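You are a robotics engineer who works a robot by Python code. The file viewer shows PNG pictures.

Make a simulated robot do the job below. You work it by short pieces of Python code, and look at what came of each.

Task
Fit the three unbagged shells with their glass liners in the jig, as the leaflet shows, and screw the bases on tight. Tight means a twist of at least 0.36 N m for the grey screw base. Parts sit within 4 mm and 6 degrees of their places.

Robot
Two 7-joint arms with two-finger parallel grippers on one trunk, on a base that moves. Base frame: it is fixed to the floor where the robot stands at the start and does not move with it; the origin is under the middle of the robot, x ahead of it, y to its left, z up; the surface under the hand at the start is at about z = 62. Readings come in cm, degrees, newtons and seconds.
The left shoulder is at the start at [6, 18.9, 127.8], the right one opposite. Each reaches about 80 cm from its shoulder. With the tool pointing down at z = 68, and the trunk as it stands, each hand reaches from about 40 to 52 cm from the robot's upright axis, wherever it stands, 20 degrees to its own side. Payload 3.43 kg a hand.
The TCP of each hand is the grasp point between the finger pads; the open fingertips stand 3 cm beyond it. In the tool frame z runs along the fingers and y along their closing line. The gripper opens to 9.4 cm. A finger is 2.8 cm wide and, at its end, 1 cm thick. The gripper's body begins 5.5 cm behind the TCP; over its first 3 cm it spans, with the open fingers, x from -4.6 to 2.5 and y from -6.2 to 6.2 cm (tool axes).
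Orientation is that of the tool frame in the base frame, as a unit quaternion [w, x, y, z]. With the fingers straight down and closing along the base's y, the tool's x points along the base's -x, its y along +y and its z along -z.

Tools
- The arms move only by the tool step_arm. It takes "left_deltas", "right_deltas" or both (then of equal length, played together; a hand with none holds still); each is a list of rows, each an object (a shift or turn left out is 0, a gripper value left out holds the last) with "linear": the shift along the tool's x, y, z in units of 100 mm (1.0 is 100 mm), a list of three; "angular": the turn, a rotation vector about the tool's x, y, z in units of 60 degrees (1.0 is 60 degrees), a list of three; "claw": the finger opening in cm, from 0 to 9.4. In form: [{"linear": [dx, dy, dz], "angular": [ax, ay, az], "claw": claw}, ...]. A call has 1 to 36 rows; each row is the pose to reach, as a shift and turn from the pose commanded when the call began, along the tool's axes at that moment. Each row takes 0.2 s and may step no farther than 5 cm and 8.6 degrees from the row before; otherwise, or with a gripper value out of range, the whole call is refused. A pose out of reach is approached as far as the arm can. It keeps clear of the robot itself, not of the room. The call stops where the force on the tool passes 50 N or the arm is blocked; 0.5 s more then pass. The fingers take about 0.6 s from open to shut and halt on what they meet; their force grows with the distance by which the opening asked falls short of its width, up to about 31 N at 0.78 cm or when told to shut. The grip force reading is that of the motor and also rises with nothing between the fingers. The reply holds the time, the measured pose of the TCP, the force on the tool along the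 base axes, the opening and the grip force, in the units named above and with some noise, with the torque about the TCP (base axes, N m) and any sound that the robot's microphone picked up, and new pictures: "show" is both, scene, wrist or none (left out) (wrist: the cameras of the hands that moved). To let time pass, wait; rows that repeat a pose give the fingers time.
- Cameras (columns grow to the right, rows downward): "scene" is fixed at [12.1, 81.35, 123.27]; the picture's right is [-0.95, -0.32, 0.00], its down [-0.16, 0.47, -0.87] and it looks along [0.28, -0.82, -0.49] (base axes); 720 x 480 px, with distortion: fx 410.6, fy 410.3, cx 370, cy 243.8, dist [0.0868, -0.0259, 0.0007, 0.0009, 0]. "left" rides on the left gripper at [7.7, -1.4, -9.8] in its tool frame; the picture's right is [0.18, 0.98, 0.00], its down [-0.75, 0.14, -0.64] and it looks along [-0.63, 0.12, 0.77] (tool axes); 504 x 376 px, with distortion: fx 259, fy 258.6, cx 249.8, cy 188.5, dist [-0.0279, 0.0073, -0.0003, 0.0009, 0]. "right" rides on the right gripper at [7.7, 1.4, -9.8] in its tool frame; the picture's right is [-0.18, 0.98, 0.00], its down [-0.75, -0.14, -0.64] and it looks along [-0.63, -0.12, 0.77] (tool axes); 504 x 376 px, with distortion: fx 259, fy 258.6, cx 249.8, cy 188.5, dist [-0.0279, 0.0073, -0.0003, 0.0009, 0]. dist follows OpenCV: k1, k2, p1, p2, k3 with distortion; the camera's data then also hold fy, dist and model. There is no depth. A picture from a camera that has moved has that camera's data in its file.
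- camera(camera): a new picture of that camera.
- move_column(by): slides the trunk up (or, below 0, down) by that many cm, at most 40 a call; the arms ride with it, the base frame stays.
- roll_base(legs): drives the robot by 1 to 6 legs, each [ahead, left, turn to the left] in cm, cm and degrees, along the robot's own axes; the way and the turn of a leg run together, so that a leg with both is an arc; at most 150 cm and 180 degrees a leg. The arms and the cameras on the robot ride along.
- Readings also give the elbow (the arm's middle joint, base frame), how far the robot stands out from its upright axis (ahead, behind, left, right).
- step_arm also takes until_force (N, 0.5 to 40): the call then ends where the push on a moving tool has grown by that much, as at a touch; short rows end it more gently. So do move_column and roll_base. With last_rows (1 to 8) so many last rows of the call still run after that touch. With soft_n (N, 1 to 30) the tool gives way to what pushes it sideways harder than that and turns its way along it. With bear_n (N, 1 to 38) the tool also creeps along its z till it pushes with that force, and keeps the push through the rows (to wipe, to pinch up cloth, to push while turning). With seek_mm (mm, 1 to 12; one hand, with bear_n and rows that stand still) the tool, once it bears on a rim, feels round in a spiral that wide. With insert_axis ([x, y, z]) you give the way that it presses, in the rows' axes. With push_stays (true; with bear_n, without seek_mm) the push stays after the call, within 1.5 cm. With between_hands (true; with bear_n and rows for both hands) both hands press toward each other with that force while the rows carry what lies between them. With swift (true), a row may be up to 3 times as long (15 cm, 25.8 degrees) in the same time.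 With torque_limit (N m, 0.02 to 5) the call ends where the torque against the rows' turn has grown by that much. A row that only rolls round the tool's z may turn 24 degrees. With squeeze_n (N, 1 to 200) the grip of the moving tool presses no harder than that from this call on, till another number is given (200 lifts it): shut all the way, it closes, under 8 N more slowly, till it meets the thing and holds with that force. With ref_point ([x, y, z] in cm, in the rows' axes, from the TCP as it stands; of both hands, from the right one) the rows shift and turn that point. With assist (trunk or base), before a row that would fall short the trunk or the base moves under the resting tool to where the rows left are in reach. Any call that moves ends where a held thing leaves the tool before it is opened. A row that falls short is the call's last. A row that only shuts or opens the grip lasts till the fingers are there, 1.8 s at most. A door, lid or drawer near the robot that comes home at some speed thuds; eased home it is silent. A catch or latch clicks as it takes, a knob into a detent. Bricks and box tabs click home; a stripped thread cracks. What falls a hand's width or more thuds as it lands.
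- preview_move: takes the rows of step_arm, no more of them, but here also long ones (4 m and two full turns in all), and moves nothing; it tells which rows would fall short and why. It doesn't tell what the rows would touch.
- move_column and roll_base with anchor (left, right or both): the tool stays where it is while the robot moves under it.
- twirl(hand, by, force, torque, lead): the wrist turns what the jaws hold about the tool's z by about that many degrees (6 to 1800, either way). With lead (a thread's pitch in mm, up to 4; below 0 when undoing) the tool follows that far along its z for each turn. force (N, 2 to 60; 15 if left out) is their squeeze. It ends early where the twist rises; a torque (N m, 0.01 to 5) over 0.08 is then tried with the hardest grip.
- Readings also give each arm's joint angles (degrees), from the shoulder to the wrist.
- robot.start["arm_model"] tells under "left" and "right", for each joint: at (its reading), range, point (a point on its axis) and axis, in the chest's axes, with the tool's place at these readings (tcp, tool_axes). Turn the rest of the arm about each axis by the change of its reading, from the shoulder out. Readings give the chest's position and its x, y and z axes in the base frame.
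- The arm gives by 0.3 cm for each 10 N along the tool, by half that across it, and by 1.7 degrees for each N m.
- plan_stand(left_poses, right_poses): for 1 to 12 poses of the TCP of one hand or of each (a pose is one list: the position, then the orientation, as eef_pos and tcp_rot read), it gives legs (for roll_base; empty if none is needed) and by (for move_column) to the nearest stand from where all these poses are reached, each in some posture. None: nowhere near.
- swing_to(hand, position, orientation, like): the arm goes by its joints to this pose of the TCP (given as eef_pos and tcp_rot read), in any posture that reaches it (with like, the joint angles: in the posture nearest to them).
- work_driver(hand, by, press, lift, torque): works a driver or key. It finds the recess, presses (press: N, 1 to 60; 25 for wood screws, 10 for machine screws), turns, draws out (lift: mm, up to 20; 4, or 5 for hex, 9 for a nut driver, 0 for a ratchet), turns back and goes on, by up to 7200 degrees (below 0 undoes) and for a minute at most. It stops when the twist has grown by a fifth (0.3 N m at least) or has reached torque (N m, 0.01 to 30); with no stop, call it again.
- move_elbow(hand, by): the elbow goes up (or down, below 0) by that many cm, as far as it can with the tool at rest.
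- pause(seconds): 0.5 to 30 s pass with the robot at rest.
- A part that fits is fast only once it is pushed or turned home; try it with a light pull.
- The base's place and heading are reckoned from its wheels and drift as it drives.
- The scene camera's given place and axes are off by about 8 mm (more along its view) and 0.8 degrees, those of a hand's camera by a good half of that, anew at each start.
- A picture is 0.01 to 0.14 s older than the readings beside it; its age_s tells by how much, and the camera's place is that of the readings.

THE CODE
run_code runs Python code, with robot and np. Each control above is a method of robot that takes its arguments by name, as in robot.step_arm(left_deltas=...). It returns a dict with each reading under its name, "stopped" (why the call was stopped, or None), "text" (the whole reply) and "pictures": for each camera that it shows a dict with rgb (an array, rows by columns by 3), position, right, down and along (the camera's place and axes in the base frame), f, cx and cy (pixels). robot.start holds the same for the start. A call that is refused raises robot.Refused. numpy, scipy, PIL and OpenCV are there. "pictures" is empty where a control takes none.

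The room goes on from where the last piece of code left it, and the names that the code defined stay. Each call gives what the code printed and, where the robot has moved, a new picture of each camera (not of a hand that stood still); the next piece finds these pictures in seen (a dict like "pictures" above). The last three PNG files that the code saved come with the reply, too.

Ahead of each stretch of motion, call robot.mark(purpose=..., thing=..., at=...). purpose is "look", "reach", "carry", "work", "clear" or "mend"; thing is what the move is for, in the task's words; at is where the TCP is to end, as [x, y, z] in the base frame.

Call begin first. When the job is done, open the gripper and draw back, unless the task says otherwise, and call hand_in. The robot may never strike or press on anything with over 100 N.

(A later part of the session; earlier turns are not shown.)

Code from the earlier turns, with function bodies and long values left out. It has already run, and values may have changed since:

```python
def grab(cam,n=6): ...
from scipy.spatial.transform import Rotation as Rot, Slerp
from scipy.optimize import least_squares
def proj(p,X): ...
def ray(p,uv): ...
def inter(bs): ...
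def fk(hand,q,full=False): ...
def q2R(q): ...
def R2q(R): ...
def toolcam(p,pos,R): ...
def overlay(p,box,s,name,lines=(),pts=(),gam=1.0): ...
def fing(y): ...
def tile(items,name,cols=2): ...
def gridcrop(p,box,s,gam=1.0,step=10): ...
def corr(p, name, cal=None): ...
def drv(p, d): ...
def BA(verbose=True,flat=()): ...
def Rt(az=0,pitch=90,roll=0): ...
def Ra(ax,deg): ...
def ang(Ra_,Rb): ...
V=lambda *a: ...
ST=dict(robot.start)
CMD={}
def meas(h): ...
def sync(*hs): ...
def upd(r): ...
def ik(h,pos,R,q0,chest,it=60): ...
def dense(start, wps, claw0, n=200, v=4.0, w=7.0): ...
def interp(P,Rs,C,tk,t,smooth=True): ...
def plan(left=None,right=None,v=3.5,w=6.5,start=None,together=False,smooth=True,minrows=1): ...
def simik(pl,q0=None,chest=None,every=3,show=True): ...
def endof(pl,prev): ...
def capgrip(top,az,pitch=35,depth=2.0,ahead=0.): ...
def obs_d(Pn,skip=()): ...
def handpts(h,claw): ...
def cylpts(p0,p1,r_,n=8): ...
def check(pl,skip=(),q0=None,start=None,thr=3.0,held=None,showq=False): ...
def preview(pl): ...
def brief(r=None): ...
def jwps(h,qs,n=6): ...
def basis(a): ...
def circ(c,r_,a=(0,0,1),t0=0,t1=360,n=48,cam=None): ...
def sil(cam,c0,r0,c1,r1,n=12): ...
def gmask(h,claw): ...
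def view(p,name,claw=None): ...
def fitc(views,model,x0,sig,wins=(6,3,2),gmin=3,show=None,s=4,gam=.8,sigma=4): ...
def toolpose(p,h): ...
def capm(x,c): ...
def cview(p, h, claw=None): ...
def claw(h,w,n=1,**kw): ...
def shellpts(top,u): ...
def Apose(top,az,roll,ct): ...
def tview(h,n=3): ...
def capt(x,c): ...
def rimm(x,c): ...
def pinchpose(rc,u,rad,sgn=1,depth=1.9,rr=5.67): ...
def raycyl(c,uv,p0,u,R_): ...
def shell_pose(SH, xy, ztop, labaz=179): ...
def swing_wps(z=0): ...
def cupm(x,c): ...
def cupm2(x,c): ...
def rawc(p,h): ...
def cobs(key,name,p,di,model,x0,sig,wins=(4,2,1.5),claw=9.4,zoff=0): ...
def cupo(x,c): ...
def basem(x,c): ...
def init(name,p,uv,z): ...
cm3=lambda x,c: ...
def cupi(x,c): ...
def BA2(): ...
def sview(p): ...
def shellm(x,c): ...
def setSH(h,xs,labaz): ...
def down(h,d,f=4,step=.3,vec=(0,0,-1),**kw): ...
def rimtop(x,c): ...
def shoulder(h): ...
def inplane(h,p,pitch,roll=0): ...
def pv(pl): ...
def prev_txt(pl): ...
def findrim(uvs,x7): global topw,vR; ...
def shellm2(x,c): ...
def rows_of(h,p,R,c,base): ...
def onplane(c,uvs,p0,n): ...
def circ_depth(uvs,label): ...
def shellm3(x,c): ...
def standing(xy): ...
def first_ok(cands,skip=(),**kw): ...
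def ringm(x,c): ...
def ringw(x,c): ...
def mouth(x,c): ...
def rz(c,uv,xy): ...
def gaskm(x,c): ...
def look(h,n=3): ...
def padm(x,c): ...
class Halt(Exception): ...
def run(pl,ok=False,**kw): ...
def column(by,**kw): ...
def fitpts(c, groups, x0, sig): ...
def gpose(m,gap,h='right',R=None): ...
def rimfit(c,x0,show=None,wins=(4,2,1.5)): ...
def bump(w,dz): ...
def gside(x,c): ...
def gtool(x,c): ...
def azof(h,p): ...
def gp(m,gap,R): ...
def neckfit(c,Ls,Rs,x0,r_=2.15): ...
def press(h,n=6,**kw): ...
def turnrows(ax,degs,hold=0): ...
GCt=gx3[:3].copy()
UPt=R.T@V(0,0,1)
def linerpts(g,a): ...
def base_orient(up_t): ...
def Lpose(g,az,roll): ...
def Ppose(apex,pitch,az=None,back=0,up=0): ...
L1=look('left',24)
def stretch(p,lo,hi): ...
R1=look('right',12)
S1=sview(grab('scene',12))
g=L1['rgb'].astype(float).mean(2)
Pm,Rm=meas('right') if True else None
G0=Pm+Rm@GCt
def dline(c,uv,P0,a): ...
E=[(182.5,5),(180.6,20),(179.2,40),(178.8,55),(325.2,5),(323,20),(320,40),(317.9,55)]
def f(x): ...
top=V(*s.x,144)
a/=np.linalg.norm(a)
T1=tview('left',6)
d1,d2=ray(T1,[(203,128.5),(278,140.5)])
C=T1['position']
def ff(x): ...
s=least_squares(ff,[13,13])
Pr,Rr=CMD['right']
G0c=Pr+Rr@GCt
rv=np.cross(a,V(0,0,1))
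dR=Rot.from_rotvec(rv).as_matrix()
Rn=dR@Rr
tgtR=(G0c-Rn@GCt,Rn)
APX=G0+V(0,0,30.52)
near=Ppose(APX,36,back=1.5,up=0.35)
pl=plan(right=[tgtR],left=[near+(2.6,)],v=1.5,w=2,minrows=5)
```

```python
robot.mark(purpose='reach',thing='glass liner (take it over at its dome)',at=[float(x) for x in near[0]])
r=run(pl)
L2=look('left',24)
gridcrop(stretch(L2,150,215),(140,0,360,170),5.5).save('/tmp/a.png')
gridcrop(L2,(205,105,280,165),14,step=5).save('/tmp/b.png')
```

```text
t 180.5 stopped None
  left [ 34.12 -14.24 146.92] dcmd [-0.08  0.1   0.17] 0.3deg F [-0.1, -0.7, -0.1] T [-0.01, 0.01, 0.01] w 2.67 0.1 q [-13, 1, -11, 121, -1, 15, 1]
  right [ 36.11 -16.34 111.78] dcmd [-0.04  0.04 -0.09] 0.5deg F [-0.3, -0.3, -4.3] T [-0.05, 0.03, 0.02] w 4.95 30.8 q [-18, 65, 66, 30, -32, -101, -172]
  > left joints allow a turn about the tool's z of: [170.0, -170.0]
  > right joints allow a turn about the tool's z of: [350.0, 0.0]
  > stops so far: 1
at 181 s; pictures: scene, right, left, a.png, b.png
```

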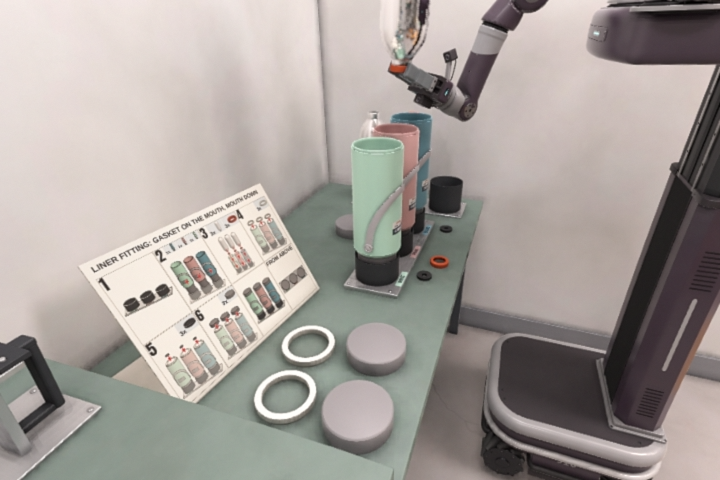

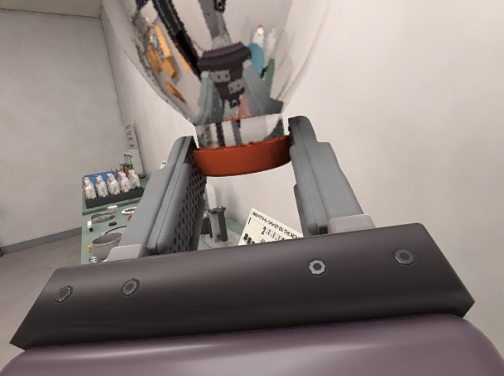

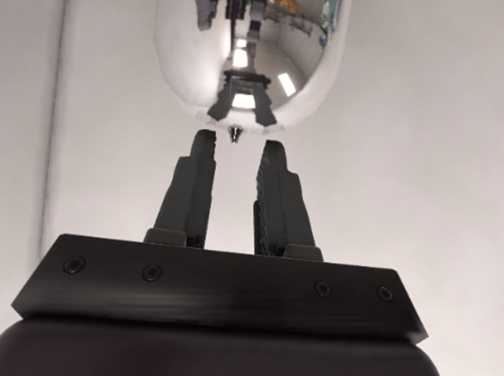

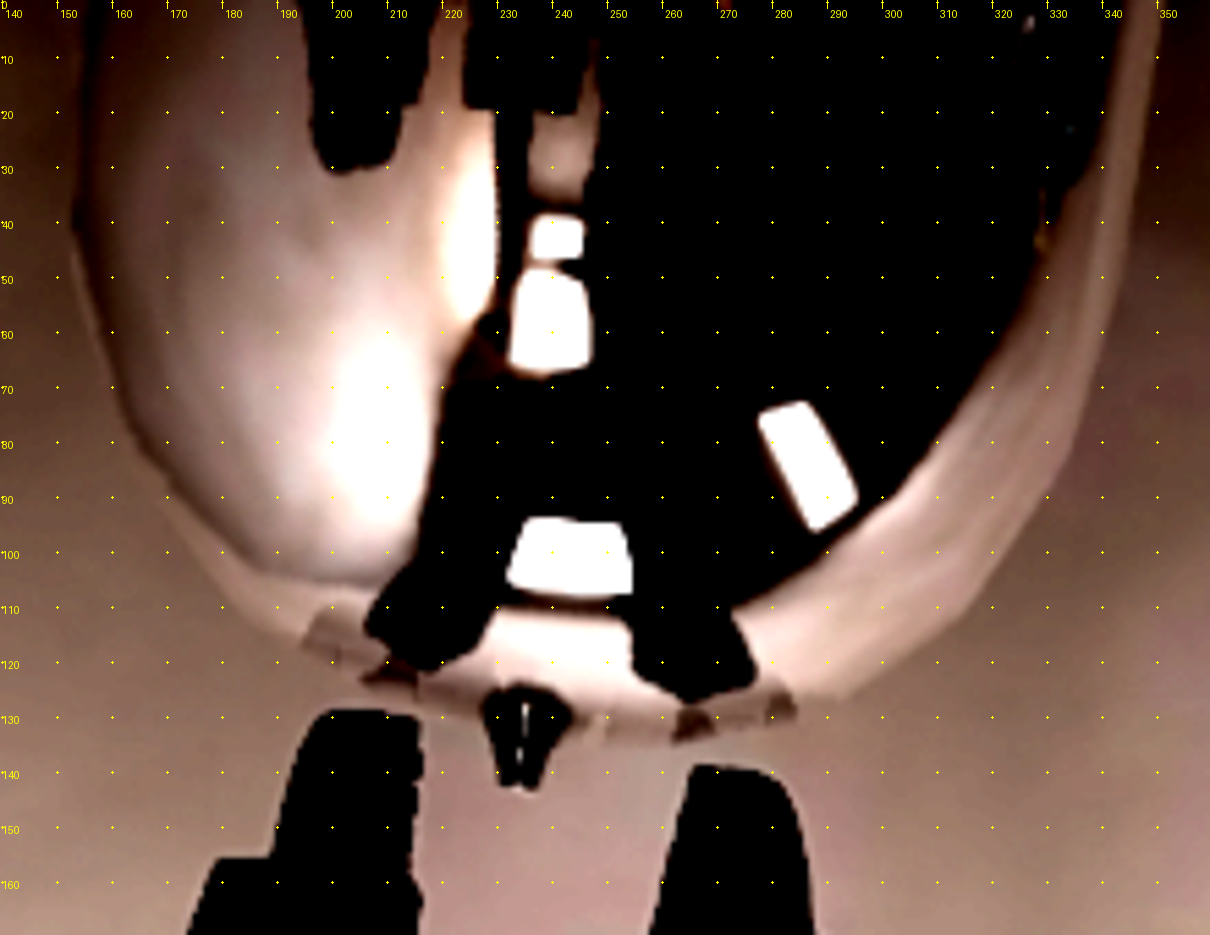

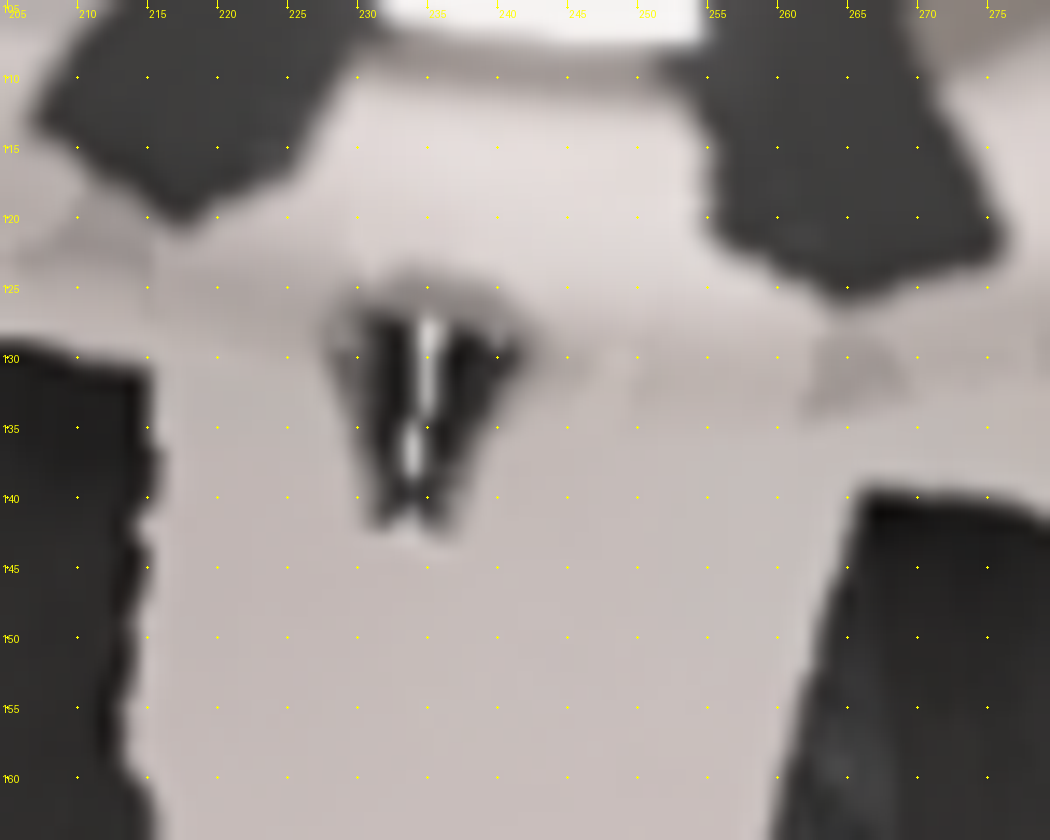

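```python
def edge1(g,v,u0,u1):
    row=g[v-1:v+2].mean(0); d=np.abs(np.gradient(row))[u0:u1]; j=np.argmax(d); w=d[max(j-1,0):j+2]; return u0+max(j-1,0)+(w*np.arange(len(w))).sum()/w.sum()
g=L2['rgb'].astype(float).mean(2)
for v in(4,12,22,30): print(v,np.round(g[v,150:160]).astype(int),np.round(g[v,343:355]).astype(int))
Pm,Rm=CMD['right']; G0=Pm+Rm@GCt; print(G0)
E=[(edge1(g,v,150,158),v) for v in(4,12,22,30)]+[(edge1(g,v,u,u+8),v) for v,u in((4,347),(12,346),(22,345),(30,344))]; print(np.round(E,1))
def f(x):
    top=V(x[0],x[1],144); a=top-G0; a/=np.linalg.norm(a)
    return [abs(dline(L2,e,G0,a)[0])-5.38 for e in E]
s=least_squares(f,[37,-15]); print(s.x,np.round(s.fun,2))
top=V(*s.x,144); a=top-G0; a/=np.linalg.norm(a); print('axis',a)
for e in[(235,129),(233.8,142.3),(227.5,128),(242.5,130.3)]:
    rr,hh=dline(L2,e,G0,a); print(e,round(rr,2),round(hh,2),(G0+a*hh).round(2))
Pl,Rl=CMD['left']; print('corner',Pl+Rl@V(1.4,0,2.97), proj(L2,[Pl+Rl@V(1.4,s*1.38,2.97) for s in(-1,1)]))
```

```text
4 [152 152 153 152 150 145 141 143 145 148] [149 156 161 165 166 166 166 163 152 148 147 147]
12 [154 154 154 155 153 147 145 147 150 152] [160 165 168 167 166 165 161 152 151 151 150 150]
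22 [154 154 153 154 151 148 149 151 153 155] [169 169 168 168 165 157 151 151 151 151 151 152]
30 [156 156 156 154 152 148 151 153 156 157] [171 169 168 166 155 153 153 153 153 153 153 153]
[ 37.12 -14.99 112.96]
[[154.8   4. ]
 [154.4  12. ]
 [153.9  22. ]
 [153.7  30. ]
 [350.8   4. ]
 [349.2  12. ]
 [347.8  22. ]
 [346.3  30. ]]
[ 37.13 -15.11] [ 0.06  0.02 -0.02 -0.06  0.01 -0.01  0.   -0.01]
axis [ 0. -0.  1.]
(235, 129) -0.14 30.59 [ 37.13 -15.1  143.55]
(233.8, 142.3) -0.1 31.39 [ 37.13 -15.11 144.35]
(227.5, 128) -0.59 30.61 [ 37.13 -15.1  143.57]
(242.5, 130.3) 0.32 30.6 [ 37.13 -15.1  143.56]
corner [ 35.65 -14.58 144.04] [[216.14 130.34]
 [265.95 138.44]]
at 181 s; pictures: none, as the robot has not moved
```

```python
PT=V(1.4,0,2.97)
APX=V(37.03,-15.2,143.56)
a1=Ppose(APX,36,back=-0.12,up=0.25); a2=Ppose(APX,36,back=-0.12,up=0.0)
pl=plan(left=[a1+(2.0,),a2+(2.0,)],v=.5,w=2,minrows=5)
r=run(pl,until_force=2)
L3=look('left',16)
gridcrop(L3,(205,105,280,165),14,step=5).save('/tmp/b.png')
```

```text
t 182.5 stopped stopped in row 6 (left hand): the force on the tool changed by as much as was asked; the commanded pose now lies on the row's line, as far along as the tool got
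  left [ 35.79 -14.85 146.47] dcmd [0.18 0.02 0.03] 0.3deg F [-0.3, -0.1, 0.8] T [0.01, -0.04, 0.0] w 2.1 0.4 q [-13, 4, -11, 119, 1, 14, -1]
  right [ 36.32 -16.55 111.83] dcmd [ 0.21 -0.21  0.05] 0.3deg F [-0.8, 0.5, -5.2] T [-0.04, -0.06, 0.01] w 4.95 30.9 q [-18, 65, 66, 30, -32, -101, -173]
  > left joints allow a turn about the tool's z of: [170.0, -170.0]
  > stops so far: 1
  > stopped in row 6 (left hand): the force on the tool changed by as much as was asked; the commanded pose now lies on the row's line, as far along as the tool got
at 183 s; pictures: scene, left, b.png
```

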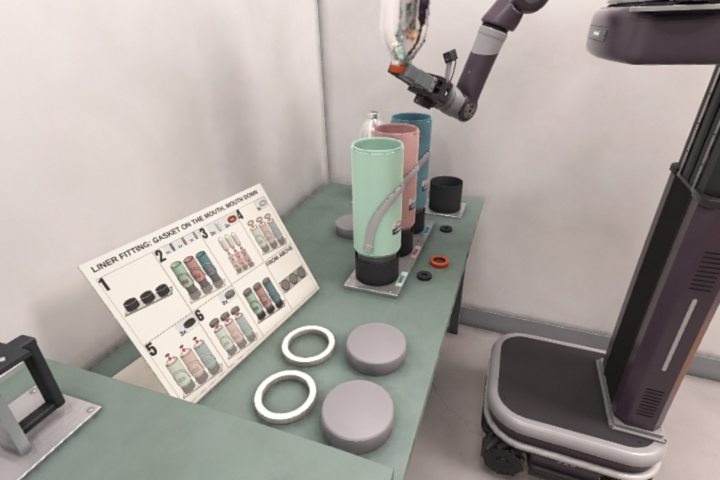

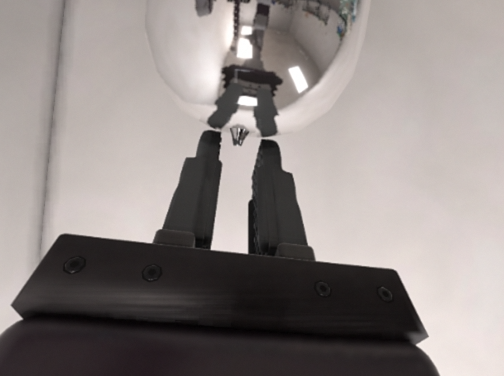

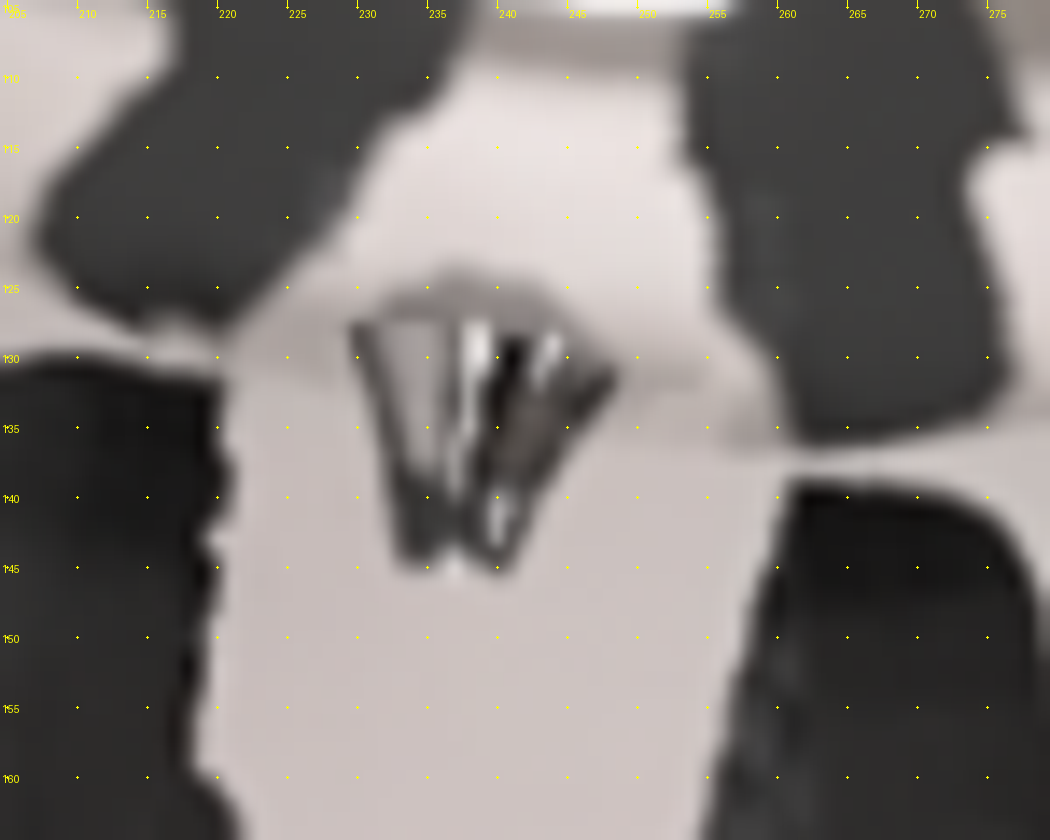

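```python
gridcrop(stretch(L3,150,215),(130,0,390,170),4.6).save('/tmp/a.png')
g=L3['rgb'].astype(float).mean(2)
for v in(4,12,22,30): print(v,np.round(g[v,140:152]).astype(int),np.round(g[v,362:376]).astype(int))
R2=look('right',8)
tile([gridcrop(R1,(100,0,380,200),3),gridcrop(R2,(100,0,380,200),3)],'/tmp/c.png',2)
S2=sview(grab('scene',12)); tile([gridcrop(S1,(360,0,470,110),6),gridcrop(S2,(360,0,470,110),6)],'/tmp/d.png',2)
print(CMD['left'][0],a2[0],CMD['right'][0])
```

```text
4 [159 159 159 159 159 157 152 149 151 154 156 157] [155 162 166 171 172 172 172 170 161 156 155 155 156 156]
12 [161 161 161 160 160 155 151 152 154 156 158 159] [165 171 173 173 173 172 169 159 157 158 157 158 158 157]
22 [162 162 162 161 159 151 151 153 155 157 159 160] [175 176 175 174 172 163 159 159 160 160 160 160 160 161]
30 [163 163 163 163 162 159 155 151 152 153 155 157] [177 175 173 170 162 160 161 161 161 161 161 161 161 162]
[ 35.79 -14.85 146.47] [ 35.61 -14.87 146.44] [ 36.11 -16.34 111.78]
at 183 s; pictures: a.png, c.png, d.png
```

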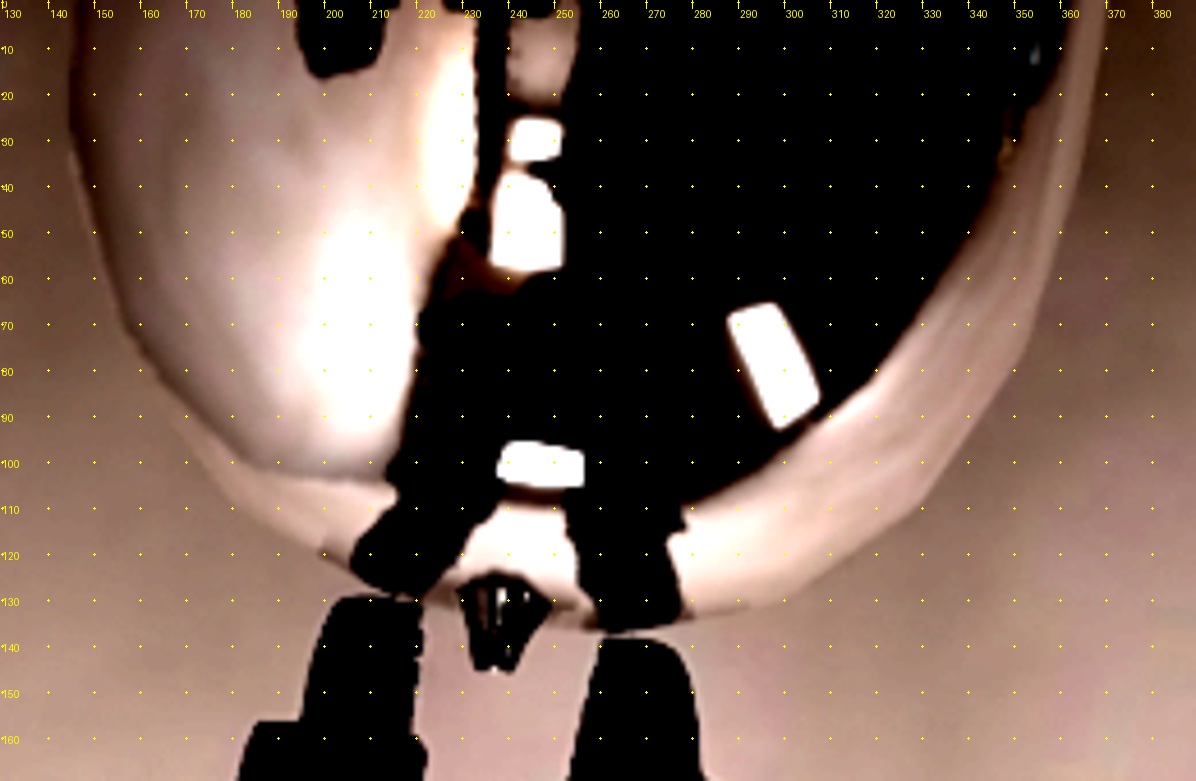

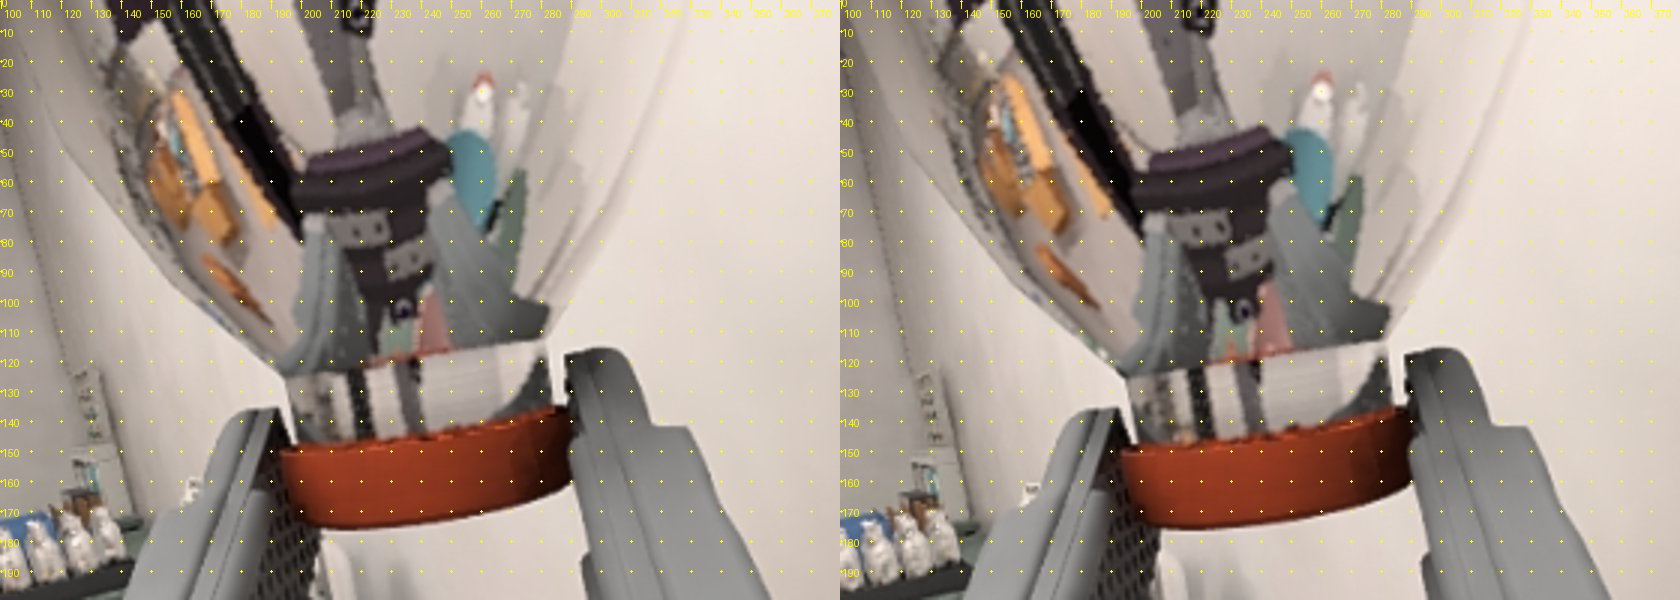

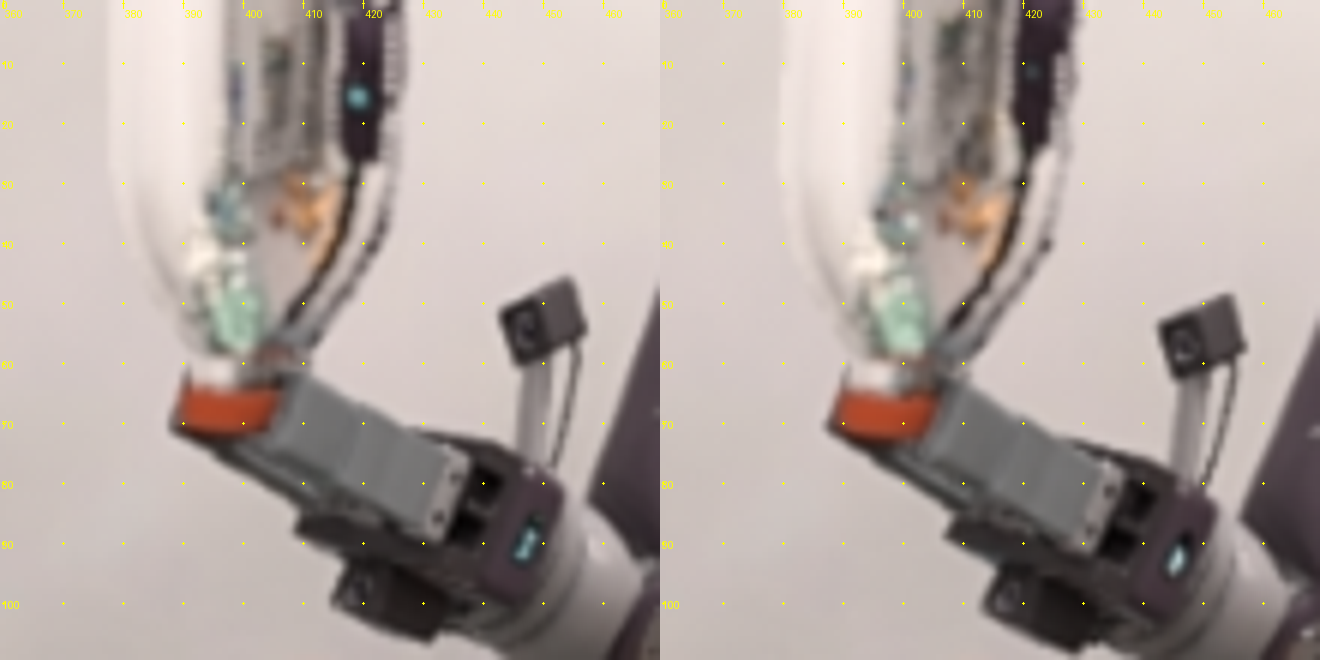

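```python
def fitaxis(c,E,G0,z=144):
    def f(x):
        top=V(x[0],x[1],z); a=top-G0; a/=np.linalg.norm(a)
        return [abs(dline(c,e,G0,a)[0])-5.38 for e in E]
    s=least_squares(f,G0[:2]); top=V(*s.x,z); a=top-G0; a/=np.linalg.norm(a); print('top',s.x.round(2),np.round(s.fun,2)); return a
E=[(edge1(g,v,141,150),v) for v in(4,12,22)]+[(edge1(g,v,u,u+8),v) for v,u in((4,366),(12,365),(22,364),(30,363))]; print(np.round(E,1))
a=fitaxis(L3,E,G0)
Pl,Rl=CMD['left']
for e in[(239,129.2),(236.8,145),(229.3,127.3),(248.7,131.2),(232.8,144.5),(240.8,145.3),(262,137),(220,129.5),(280,135),(298,129),(329,109),(352,77),(181,107),(156,70)]:
    rr,hh=dline(L3,e,G0,a); print(e,round(rr,2),round(hh,2),(G0+a*hh).round(2),(Rl.T@(G0+a*hh-Pl)).round(2))
print('corner',Pl+Rl@V(1.4,0,2.97), proj(L3,[Pl+Rl@V(1.4,s*1.1,2.97) for s in(-1,1)]))
```

```text
[[145.7   4. ]
 [144.9  12. ]
 [144.3  22. ]
 [369.8   4. ]
 [368.3  12. ]
 [366.8  22. ]
 [365.1  30. ]]
top [ 37.11 -15.24] [ 0.02  0.   -0.02  0.   -0.    0.   -0.01]
(239, 129.2) -0.11 30.42 [ 37.11 -15.23 143.38] [ 1.71 -0.07  2.92]
(236.8, 145) -0.1 31.27 [ 37.11 -15.24 144.23] [ 1.02 -0.08  2.42]
(229.3, 127.3) -0.64 30.41 [ 37.11 -15.23 143.36] [ 1.72 -0.07  2.93]
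(248.7, 131.2) 0.42 30.44 [ 37.11 -15.23 143.4 ] [ 1.7  -0.07  2.91]
(232.8, 144.5) -0.31 31.28 [ 37.11 -15.24 144.24] [ 1.01 -0.08  2.42]
(240.8, 145.3) 0.12 31.25 [ 37.11 -15.24 144.21] [ 1.04 -0.08  2.43]
(262, 137) 1.18 30.64 [ 37.11 -15.24 143.6 ] [ 1.53 -0.07  2.79]
(220, 129.5) -1.11 30.61 [ 37.11 -15.24 143.57] [ 1.56 -0.07  2.81]
(280, 135) 2.11 30.41 [ 37.11 -15.23 143.37] [ 1.72 -0.07  2.92]
(298, 129) 2.99 30.0 [ 37.11 -15.23 142.96] [ 2.05 -0.06  3.16]
(329, 109) 4.35 28.91 [ 37.11 -15.22 141.87] [ 2.94 -0.05  3.8 ]
(352, 77) 5.15 27.4 [ 37.11 -15.21 140.36] [ 4.16 -0.04  4.67]
(181, 107) -3.23 29.91 [ 37.11 -15.23 142.87] [ 2.12 -0.06  3.21]
(156, 70) -4.6 28.56 [ 37.11 -15.22 141.52] [ 3.22 -0.05  4.  ]
corner [ 37.34 -15.22 143.6 ] [[221.29 131.17]
 [261.   137.63]]
at 183 s; pictures: none, as the robot has not moved
```

```python
Pl,Rl=CMD['left']; hd=Rl[:,2]*V(1,1,0); hd/=np.linalg.norm(hd)
tg=Pl-0.17*hd+Rl[:,1]*(-0.07)
r=run({'left':(np.array([tg]*3),np.array([Rl]*3),np.array([2.0,0,0]))},squeeze_n=15)
L4=look('left',12)
gridcrop(L4,(205,105,280,165),14,step=5).save('/tmp/b.png')
```

```text
t 184.0 stopped None
  left [ 35.47 -15.08 146.6 ] dcmd [-0.14 -0.2   0.13] 0.2deg F [0.3, -0.1, 3.4] T [-0.04, -0.02, 0.01] w 0.01 8.0 q [-13, 4, -11, 119, 1, 14, -1]
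  right [ 36.14 -16.48 111.67] dcmd [ 0.03 -0.14 -0.11] 0.3deg F [0.1, 0.5, -7.0] T [-0.15, -0.15, -0.01] w 4.95 31.0 q [-18, 65, 66, 30, -32, -101, -173]
  > left_mean force: [0.62, 0.01, 3.35]
  > right_mean force: [-0.47, 0.13, -6.96]
  > left joints allow a turn about the tool's z of: [170.0, -170.0]
  > stops so far: 1
at 184 s; pictures: scene, left, b.png
```

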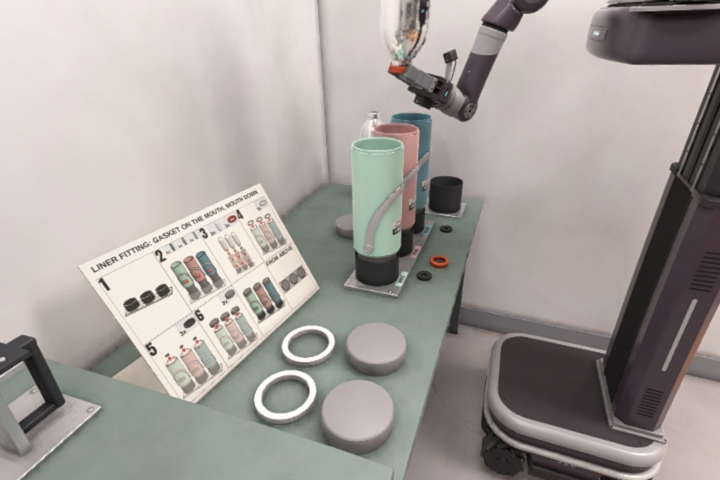

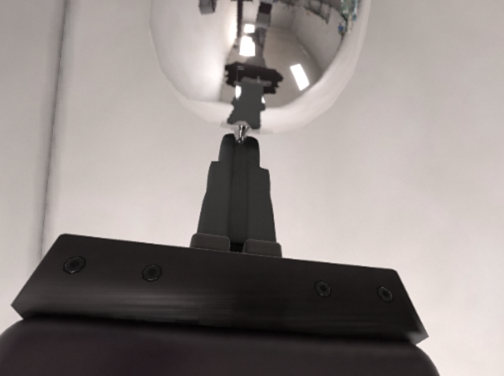

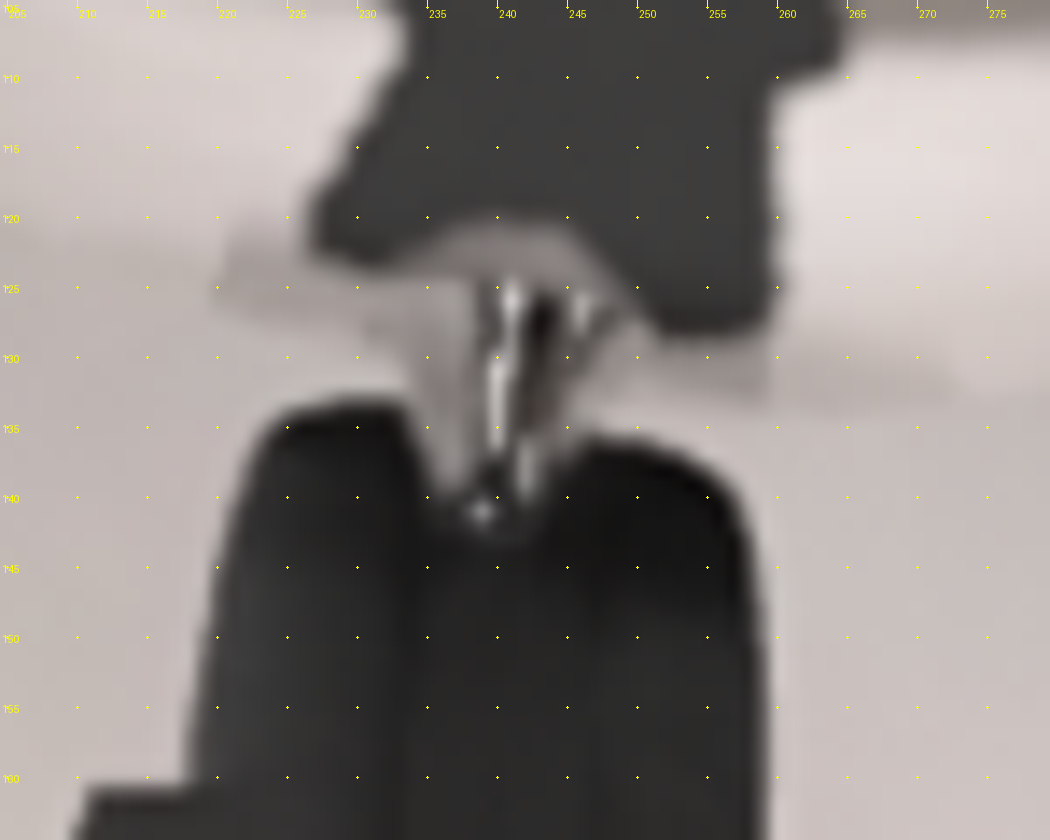

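```python
robot.mark(purpose='mend',thing='glass liner (grip its dome, the pip gave no hold)',at=[35.9,-15.0,144.6])
AX=V(37.11,-15.28,143.55)
b1=Ppose(AX,40,up=0.3); b2=Ppose(AX,45,up=-1.2)
Pl,Rl=CMD['left']
pl=plan(left=[(Pl+V(0,0,.15),Rl,3.0),b1+(9.4,),b2+(9.4,)],v=.8,w=3,minrows=7)
print(np.round(pl['left'][2],1),np.round([ (p+R@PT)[2] for p,R in zip(*pl['left'][:2])],2))
r=run(pl,squeeze_n=200)
r=down('left',1.6,3,.2)
L5=look('left',12)
Pl,Rl=CMD['left']; print('corner',Pl+Rl@PT)
gridcrop(L5,(110,0,400,200),4.2,gam=.8).save('/tmp/b.png')
```

```text
[1.  3.7 6.7 9.4 9.4 9.4 9.4] [143.79 143.89 143.89 143.84 143.42 142.67 142.35]
t 186.0 stopped None
  left [ 36.09 -14.94 145.3 ] dcmd [ 0.06  0.09 -0.14] 0.4deg F [0.2, 0.9, 0.7] T [0.01, -0.01, 0.02] w 9.36 0.1 q [-13, 8, -11, 112, 0, 26, 0]
  right [ 36.04 -16.54 111.81] dcmd [-0.07 -0.2   0.03] 0.3deg F [-0.6, -0.3, -4.0] T [-0.03, 0.04, -0.02] w 4.95 30.9 q [-18, 65, 66, 30, -32, -101, -173]
  > left joints allow a turn about the tool's z of: [170.0, -170.0]
  > stops so far: 1
t 187.5 stopped stopped in row 5 (left hand): the force on the tool changed by as much as was asked; the commanded pose now lies on the row's line, as far along as the tool got
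  left [ 36.07 -15.02 144.85] dcmd [-0.02 -0.08  1.15] 0.1deg F [0.9, -0.1, 0.0] T [0.0, 0.01, 0.0] w 9.36 0.4 q [-13, 8, -11, 113, -1, 25, 0]
  right [ 36.24 -16.64 111.59] dcmd [ 0.13 -0.3  -0.19] 0.3deg F [-0.4, 0.1, -4.5] T [-0.12, 0.02, -0.02] w 4.95 31.1 q [-18, 65, 66, 30, -32, -101, -173]
  > left joints allow a turn about the tool's z of: [170.0, -170.0]
  > stops so far: 1
  > stopped in row 5 (left hand): the force on the tool changed by as much as was asked; the commanded pose now lies on the row's line, as far along as the tool got
corner [ 37.16 -15.26 141.76]
at 188 s; pictures: scene, left, b.png
```

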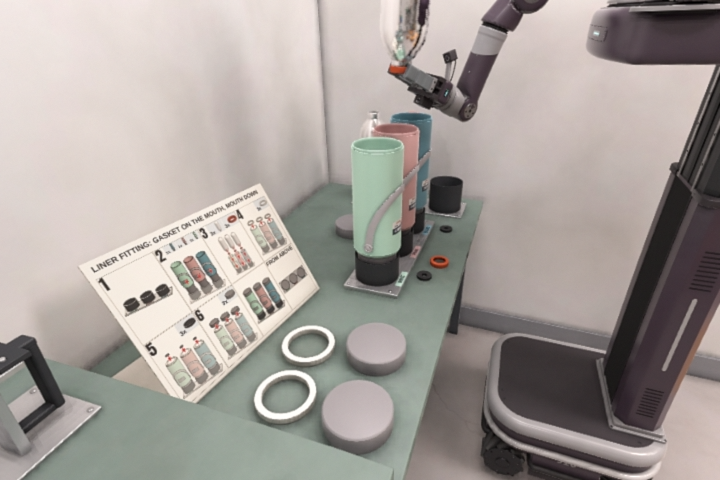

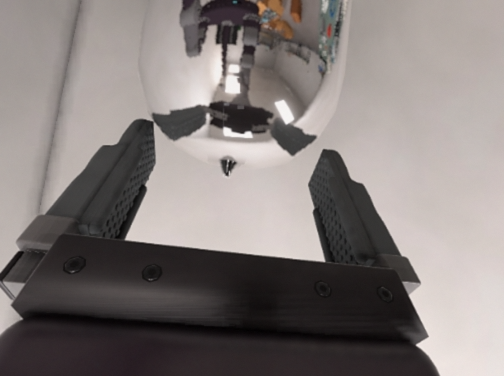

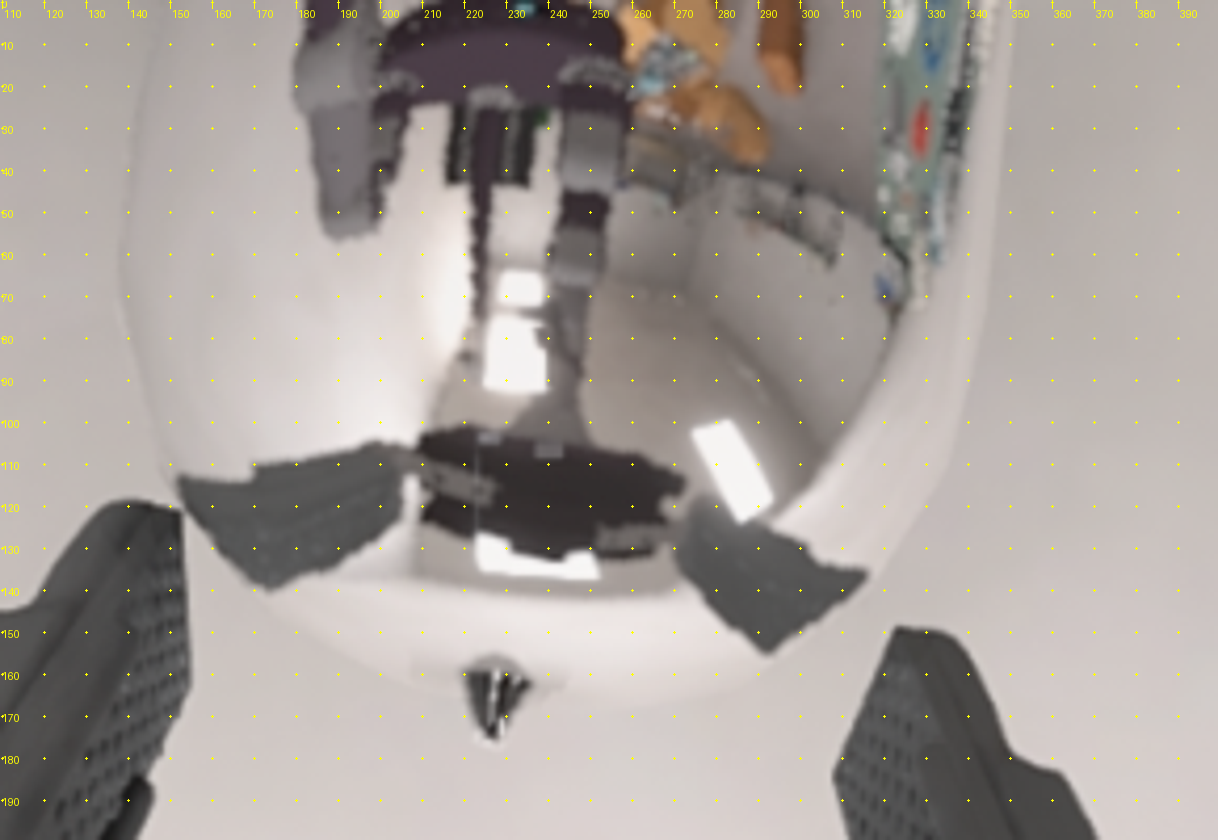

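```python
g=L5['rgb'].astype(float).mean(2)
E=[(edge1(g,v,u,u+9),v) for v,u in((4,142),(14,140),(26,138),(38,136),(4,346),(14,345),(26,344),(38,343))]; print(np.round(E,1))
a=fitaxis(L5,E,G0)
Pl,Rl=CMD['left']; cn=Pl+Rl@PT; hd=Rl[:,2]*V(1,1,0); hd/=np.linalg.norm(hd)
ax=G0+a*((cn[2]-G0[2])/a[2]); print('axis-corner: fwd %.2f side %.2f'%((ax-cn)@hd,(ax-cn)@Rl[:,1]))
print(dline(L5,(228,161),G0,a), proj(L5,[Pl+Rl@V(1.4,s*4.73,2.97) for s in(-1,1)]))
```

```text
[[149.5   4. ]
 [144.   14. ]
 [141.3  26. ]
 [140.3  38. ]
 [346.2   4. ]
 [350.1  14. ]
 [348.9  26. ]
 [347.9  38. ]]
top [ 37.22 -15.83] [-0.1   0.05  0.05 -0.01 -0.2   0.05  0.06  0.08]
axis-corner: fwd 0.16 side -0.49
(np.float64(0.0024716650797828254), np.float64(30.348765592222136)) [[152.84 120.19]
 [323.34 147.89]]
at 188 s; pictures: none, as the robot has not moved
```

```python
E=[e for i,e in enumerate(E) if i not in(0,4)]
a=fitaxis(L5,E,G0)
ax=G0+a*((cn[2]-G0[2])/a[2]); fw,sd=(ax-cn)@hd,(ax-cn)@Rl[:,1]; print('axis-corner: fwd %.2f side %.2f'%(fw,sd))
print(dline(L5,(228,161),G0,a))
for e in[(153,120.5),(323,148.5),(146,105),(171,139),(335,113),(316,140),(292,157)]: print(e,np.round(dline(L5,e,G0,a),2))
```

```text
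top [ 37.07 -15.78] [ 0.02  0.02 -0.04 -0.01 -0.    0.01]
axis-corner: fwd 0.01 side -0.47
(np.float64(-0.023131449830015628), np.float64(30.376423667720164))
(153, 120.5) [-4.09 29.23]
(323, 148.5) [ 4.82 29.28]
(146, 105) [-4.53 28.63]
(171, 139) [-3.11 29.87]
(335, 113) [ 5.19 27.47]
(316, 140) [ 4.43 28.83]
(292, 157) [ 3.33 29.76]
at 188 s; pictures: none, as the robot has not moved
```

```python
Pl,Rl=CMD['left']
P_=[Pl+Rl[:,1]*-0.25+V(0,0,-.05),Pl+Rl[:,1]*-0.43+V(0,0,-.2)]+[Pl+Rl[:,1]*-0.43+V(0,0,-.2-.15*i) for i in range(1,9)]
r=run({'left':(np.array(P_),np.array([Rl]*len(P_)),np.full(len(P_),9.4))},until_force=5)
L6=look('left',12)
Pl,Rl=CMD['left']; print('corner',Pl+Rl@PT)
gridcrop(L6,(110,0,400,200),4.2,gam=.8).save('/tmp/b.png')
```

```text
t 190.3 stopped stopped in row 10 (left hand): the force on the tool changed by as much as was asked; the commanded pose now lies on the row's line, as far along as the tool got
  left [ 36.11 -15.44 143.59] dcmd [ 0.14 -0.    0.14] 0.2deg F [0.0, 0.2, 1.7] T [0.01, -0.03, 0.01] w 9.39 1.2 q [-14, 8, -10, 114, -2, 22, 2]
  right [ 36.24 -16.7  111.56] dcmd [ 0.13 -0.36 -0.22] 0.5deg F [-0.5, 0.8, -4.5] T [-0.04, -0.16, -0.03] w 4.95 30.7 q [-18, 65, 66, 30, -32, -101, -173]
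  > left joints allow a turn about the tool's z of: [170.0, -170.0]
  > stops so far: 1
  > stopped in row 10 (left hand): the force on the tool changed by as much as was asked; the commanded pose now lies on the row's line, as far along as the tool got
corner [ 37.21 -15.68 140.51]
at 190 s; pictures: scene, left, b.png
```

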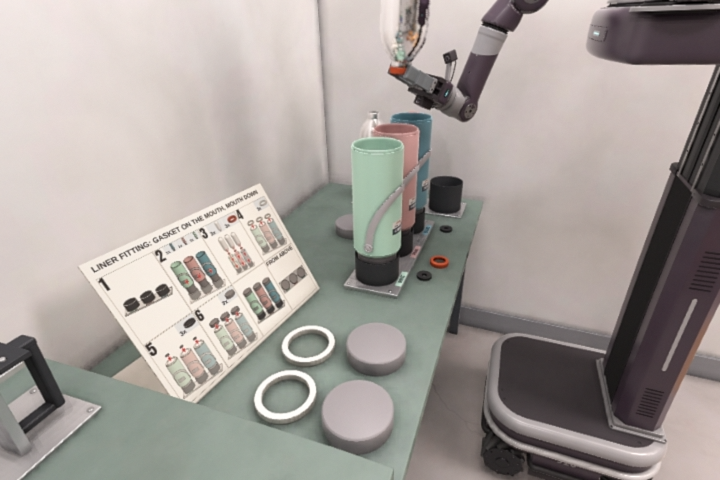

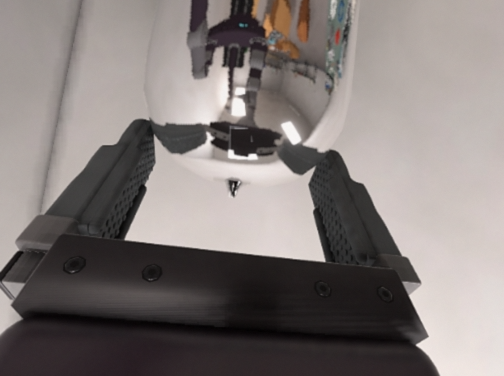

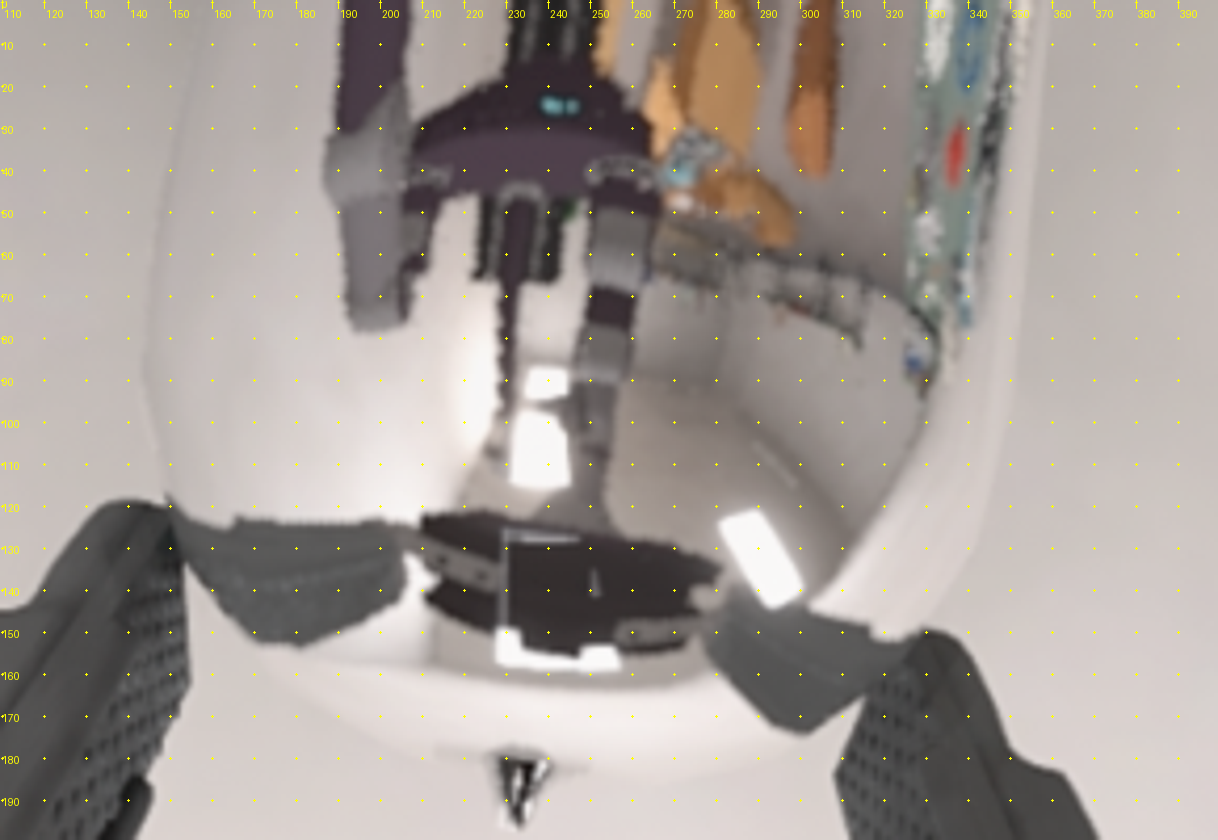

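```python
def ledges(c,vs,guess):
    # outline points of the liner near a guessed outline; g: gradient along the row
    g=c['rgb'].astype(float).mean(2); out=[]
    for (u,v) in guess:
        out.append((edge1(g,v,int(u)-3,int(u)+4),v))
    return out
E=ledges(L6,None,[(154,14),(151.5,30),(148.5,46),(146,62),(358,14),(356.5,30),(355,46),(353,62)]); print(np.round(E,1))
G1=V(37.2,-15.15,112.8)
a=fitaxis(L6,E,G1)
Pl,Rl=CMD['left']; cn=Pl+Rl@PT
ax=G1+a*((cn[2]-G1[2])/a[2]); fw,sd=(ax-cn)@hd,(ax-cn)@Rl[:,1]; print('axis-corner: fwd %.2f side %.2f'%(fw,sd))
rr,hh=dline(L6,(234.5,180),G1,a); print(rr,hh,(G1+a*hh)-cn)
```

```text
[[155.1  14. ]
 [151.1  30. ]
 [147.7  46. ]
 [145.7  62. ]
 [358.4  14. ]
 [356.9  30. ]
 [355.2  46. ]
 [354.   62. ]]
top [ 37.25 -15.72] [-0.02  0.02  0.02 -0.02 -0.01 -0.   -0.    0.01]
axis-corner: fwd 0.03 side 0.03
-0.035539590304273665 30.246295177335952 [ 0.03 -0.02  2.54]
at 190 s; pictures: none, as the robot has not moved
```

```python
robot.mark(purpose='reach',thing='glass liner (grip its dome and try the hold)',at=[36.1,-15.4,143.9])
r=claw('left',8.0,n=3)
w0=ST['left_width']
if w0>8.9:
    Pl,Rl=CMD['left']
    P_=[Pl+V(0,0,z) for z in(.12,.25,.25,.25)]
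    r=run({'left':(np.array(P_),np.array([Rl]*len(P_)),np.full(len(P_),8.0))})
L7=look('left',12)
gridcrop(L7,(110,0,400,200),4.2,gam=.8).save('/tmp/b.png')
```

```text
t 191.2 stopped None
  left [ 36.1  -15.43 143.63] dcmd [-0.01  0.01  0.04] 0.0deg F [0.5, 0.2, 1.0] T [0.06, -0.07, 0.05] w 9.23 31.1 q [-14, 8, -10, 114, -2, 22, 2]
  right [ 36.22 -16.7  111.53] dcmd [ 0.11 -0.36 -0.25] 0.7deg F [-0.4, -0.8, -5.1] T [-0.04, -0.07, -0.04] w 4.95 30.5 q [-18, 65, 66, 30, -32, -101, -173]
  > left_mean force: [0.35, -0.1, 1.35]
  > right_mean force: [-0.73, 0.0, -5.49]
  > left joints allow a turn about the tool's z of: [170.0, -170.0]
  > stops so far: 1
t 192.4 stopped None
  left [ 36.03 -15.51 144.06] dcmd [-0.07 -0.08  0.18] 0.3deg F [1.4, 1.2, 1.4] T [0.07, -0.01, 0.08] w 8.96 29.7 q [-14, 8, -10, 113, -2, 24, 2]
  right [ 36.21 -16.7  111.55] dcmd [ 0.1  -0.36 -0.23] 0.5deg F [-0.4, 0.1, -5.7] T [-0.01, -0.15, -0.06] w 4.95 30.7 q [-18, 66, 66, 30, -32, -101, -173]
  > left_mean force: [0.27, 0.42, 1.66]
  > right_mean force: [-0.74, -0.66, -6.25]
  > left joints allow a turn about the tool's z of: [170.0, -170.0]
  > stops so far: 1
at 192 s; pictures: scene, left, b.png
```

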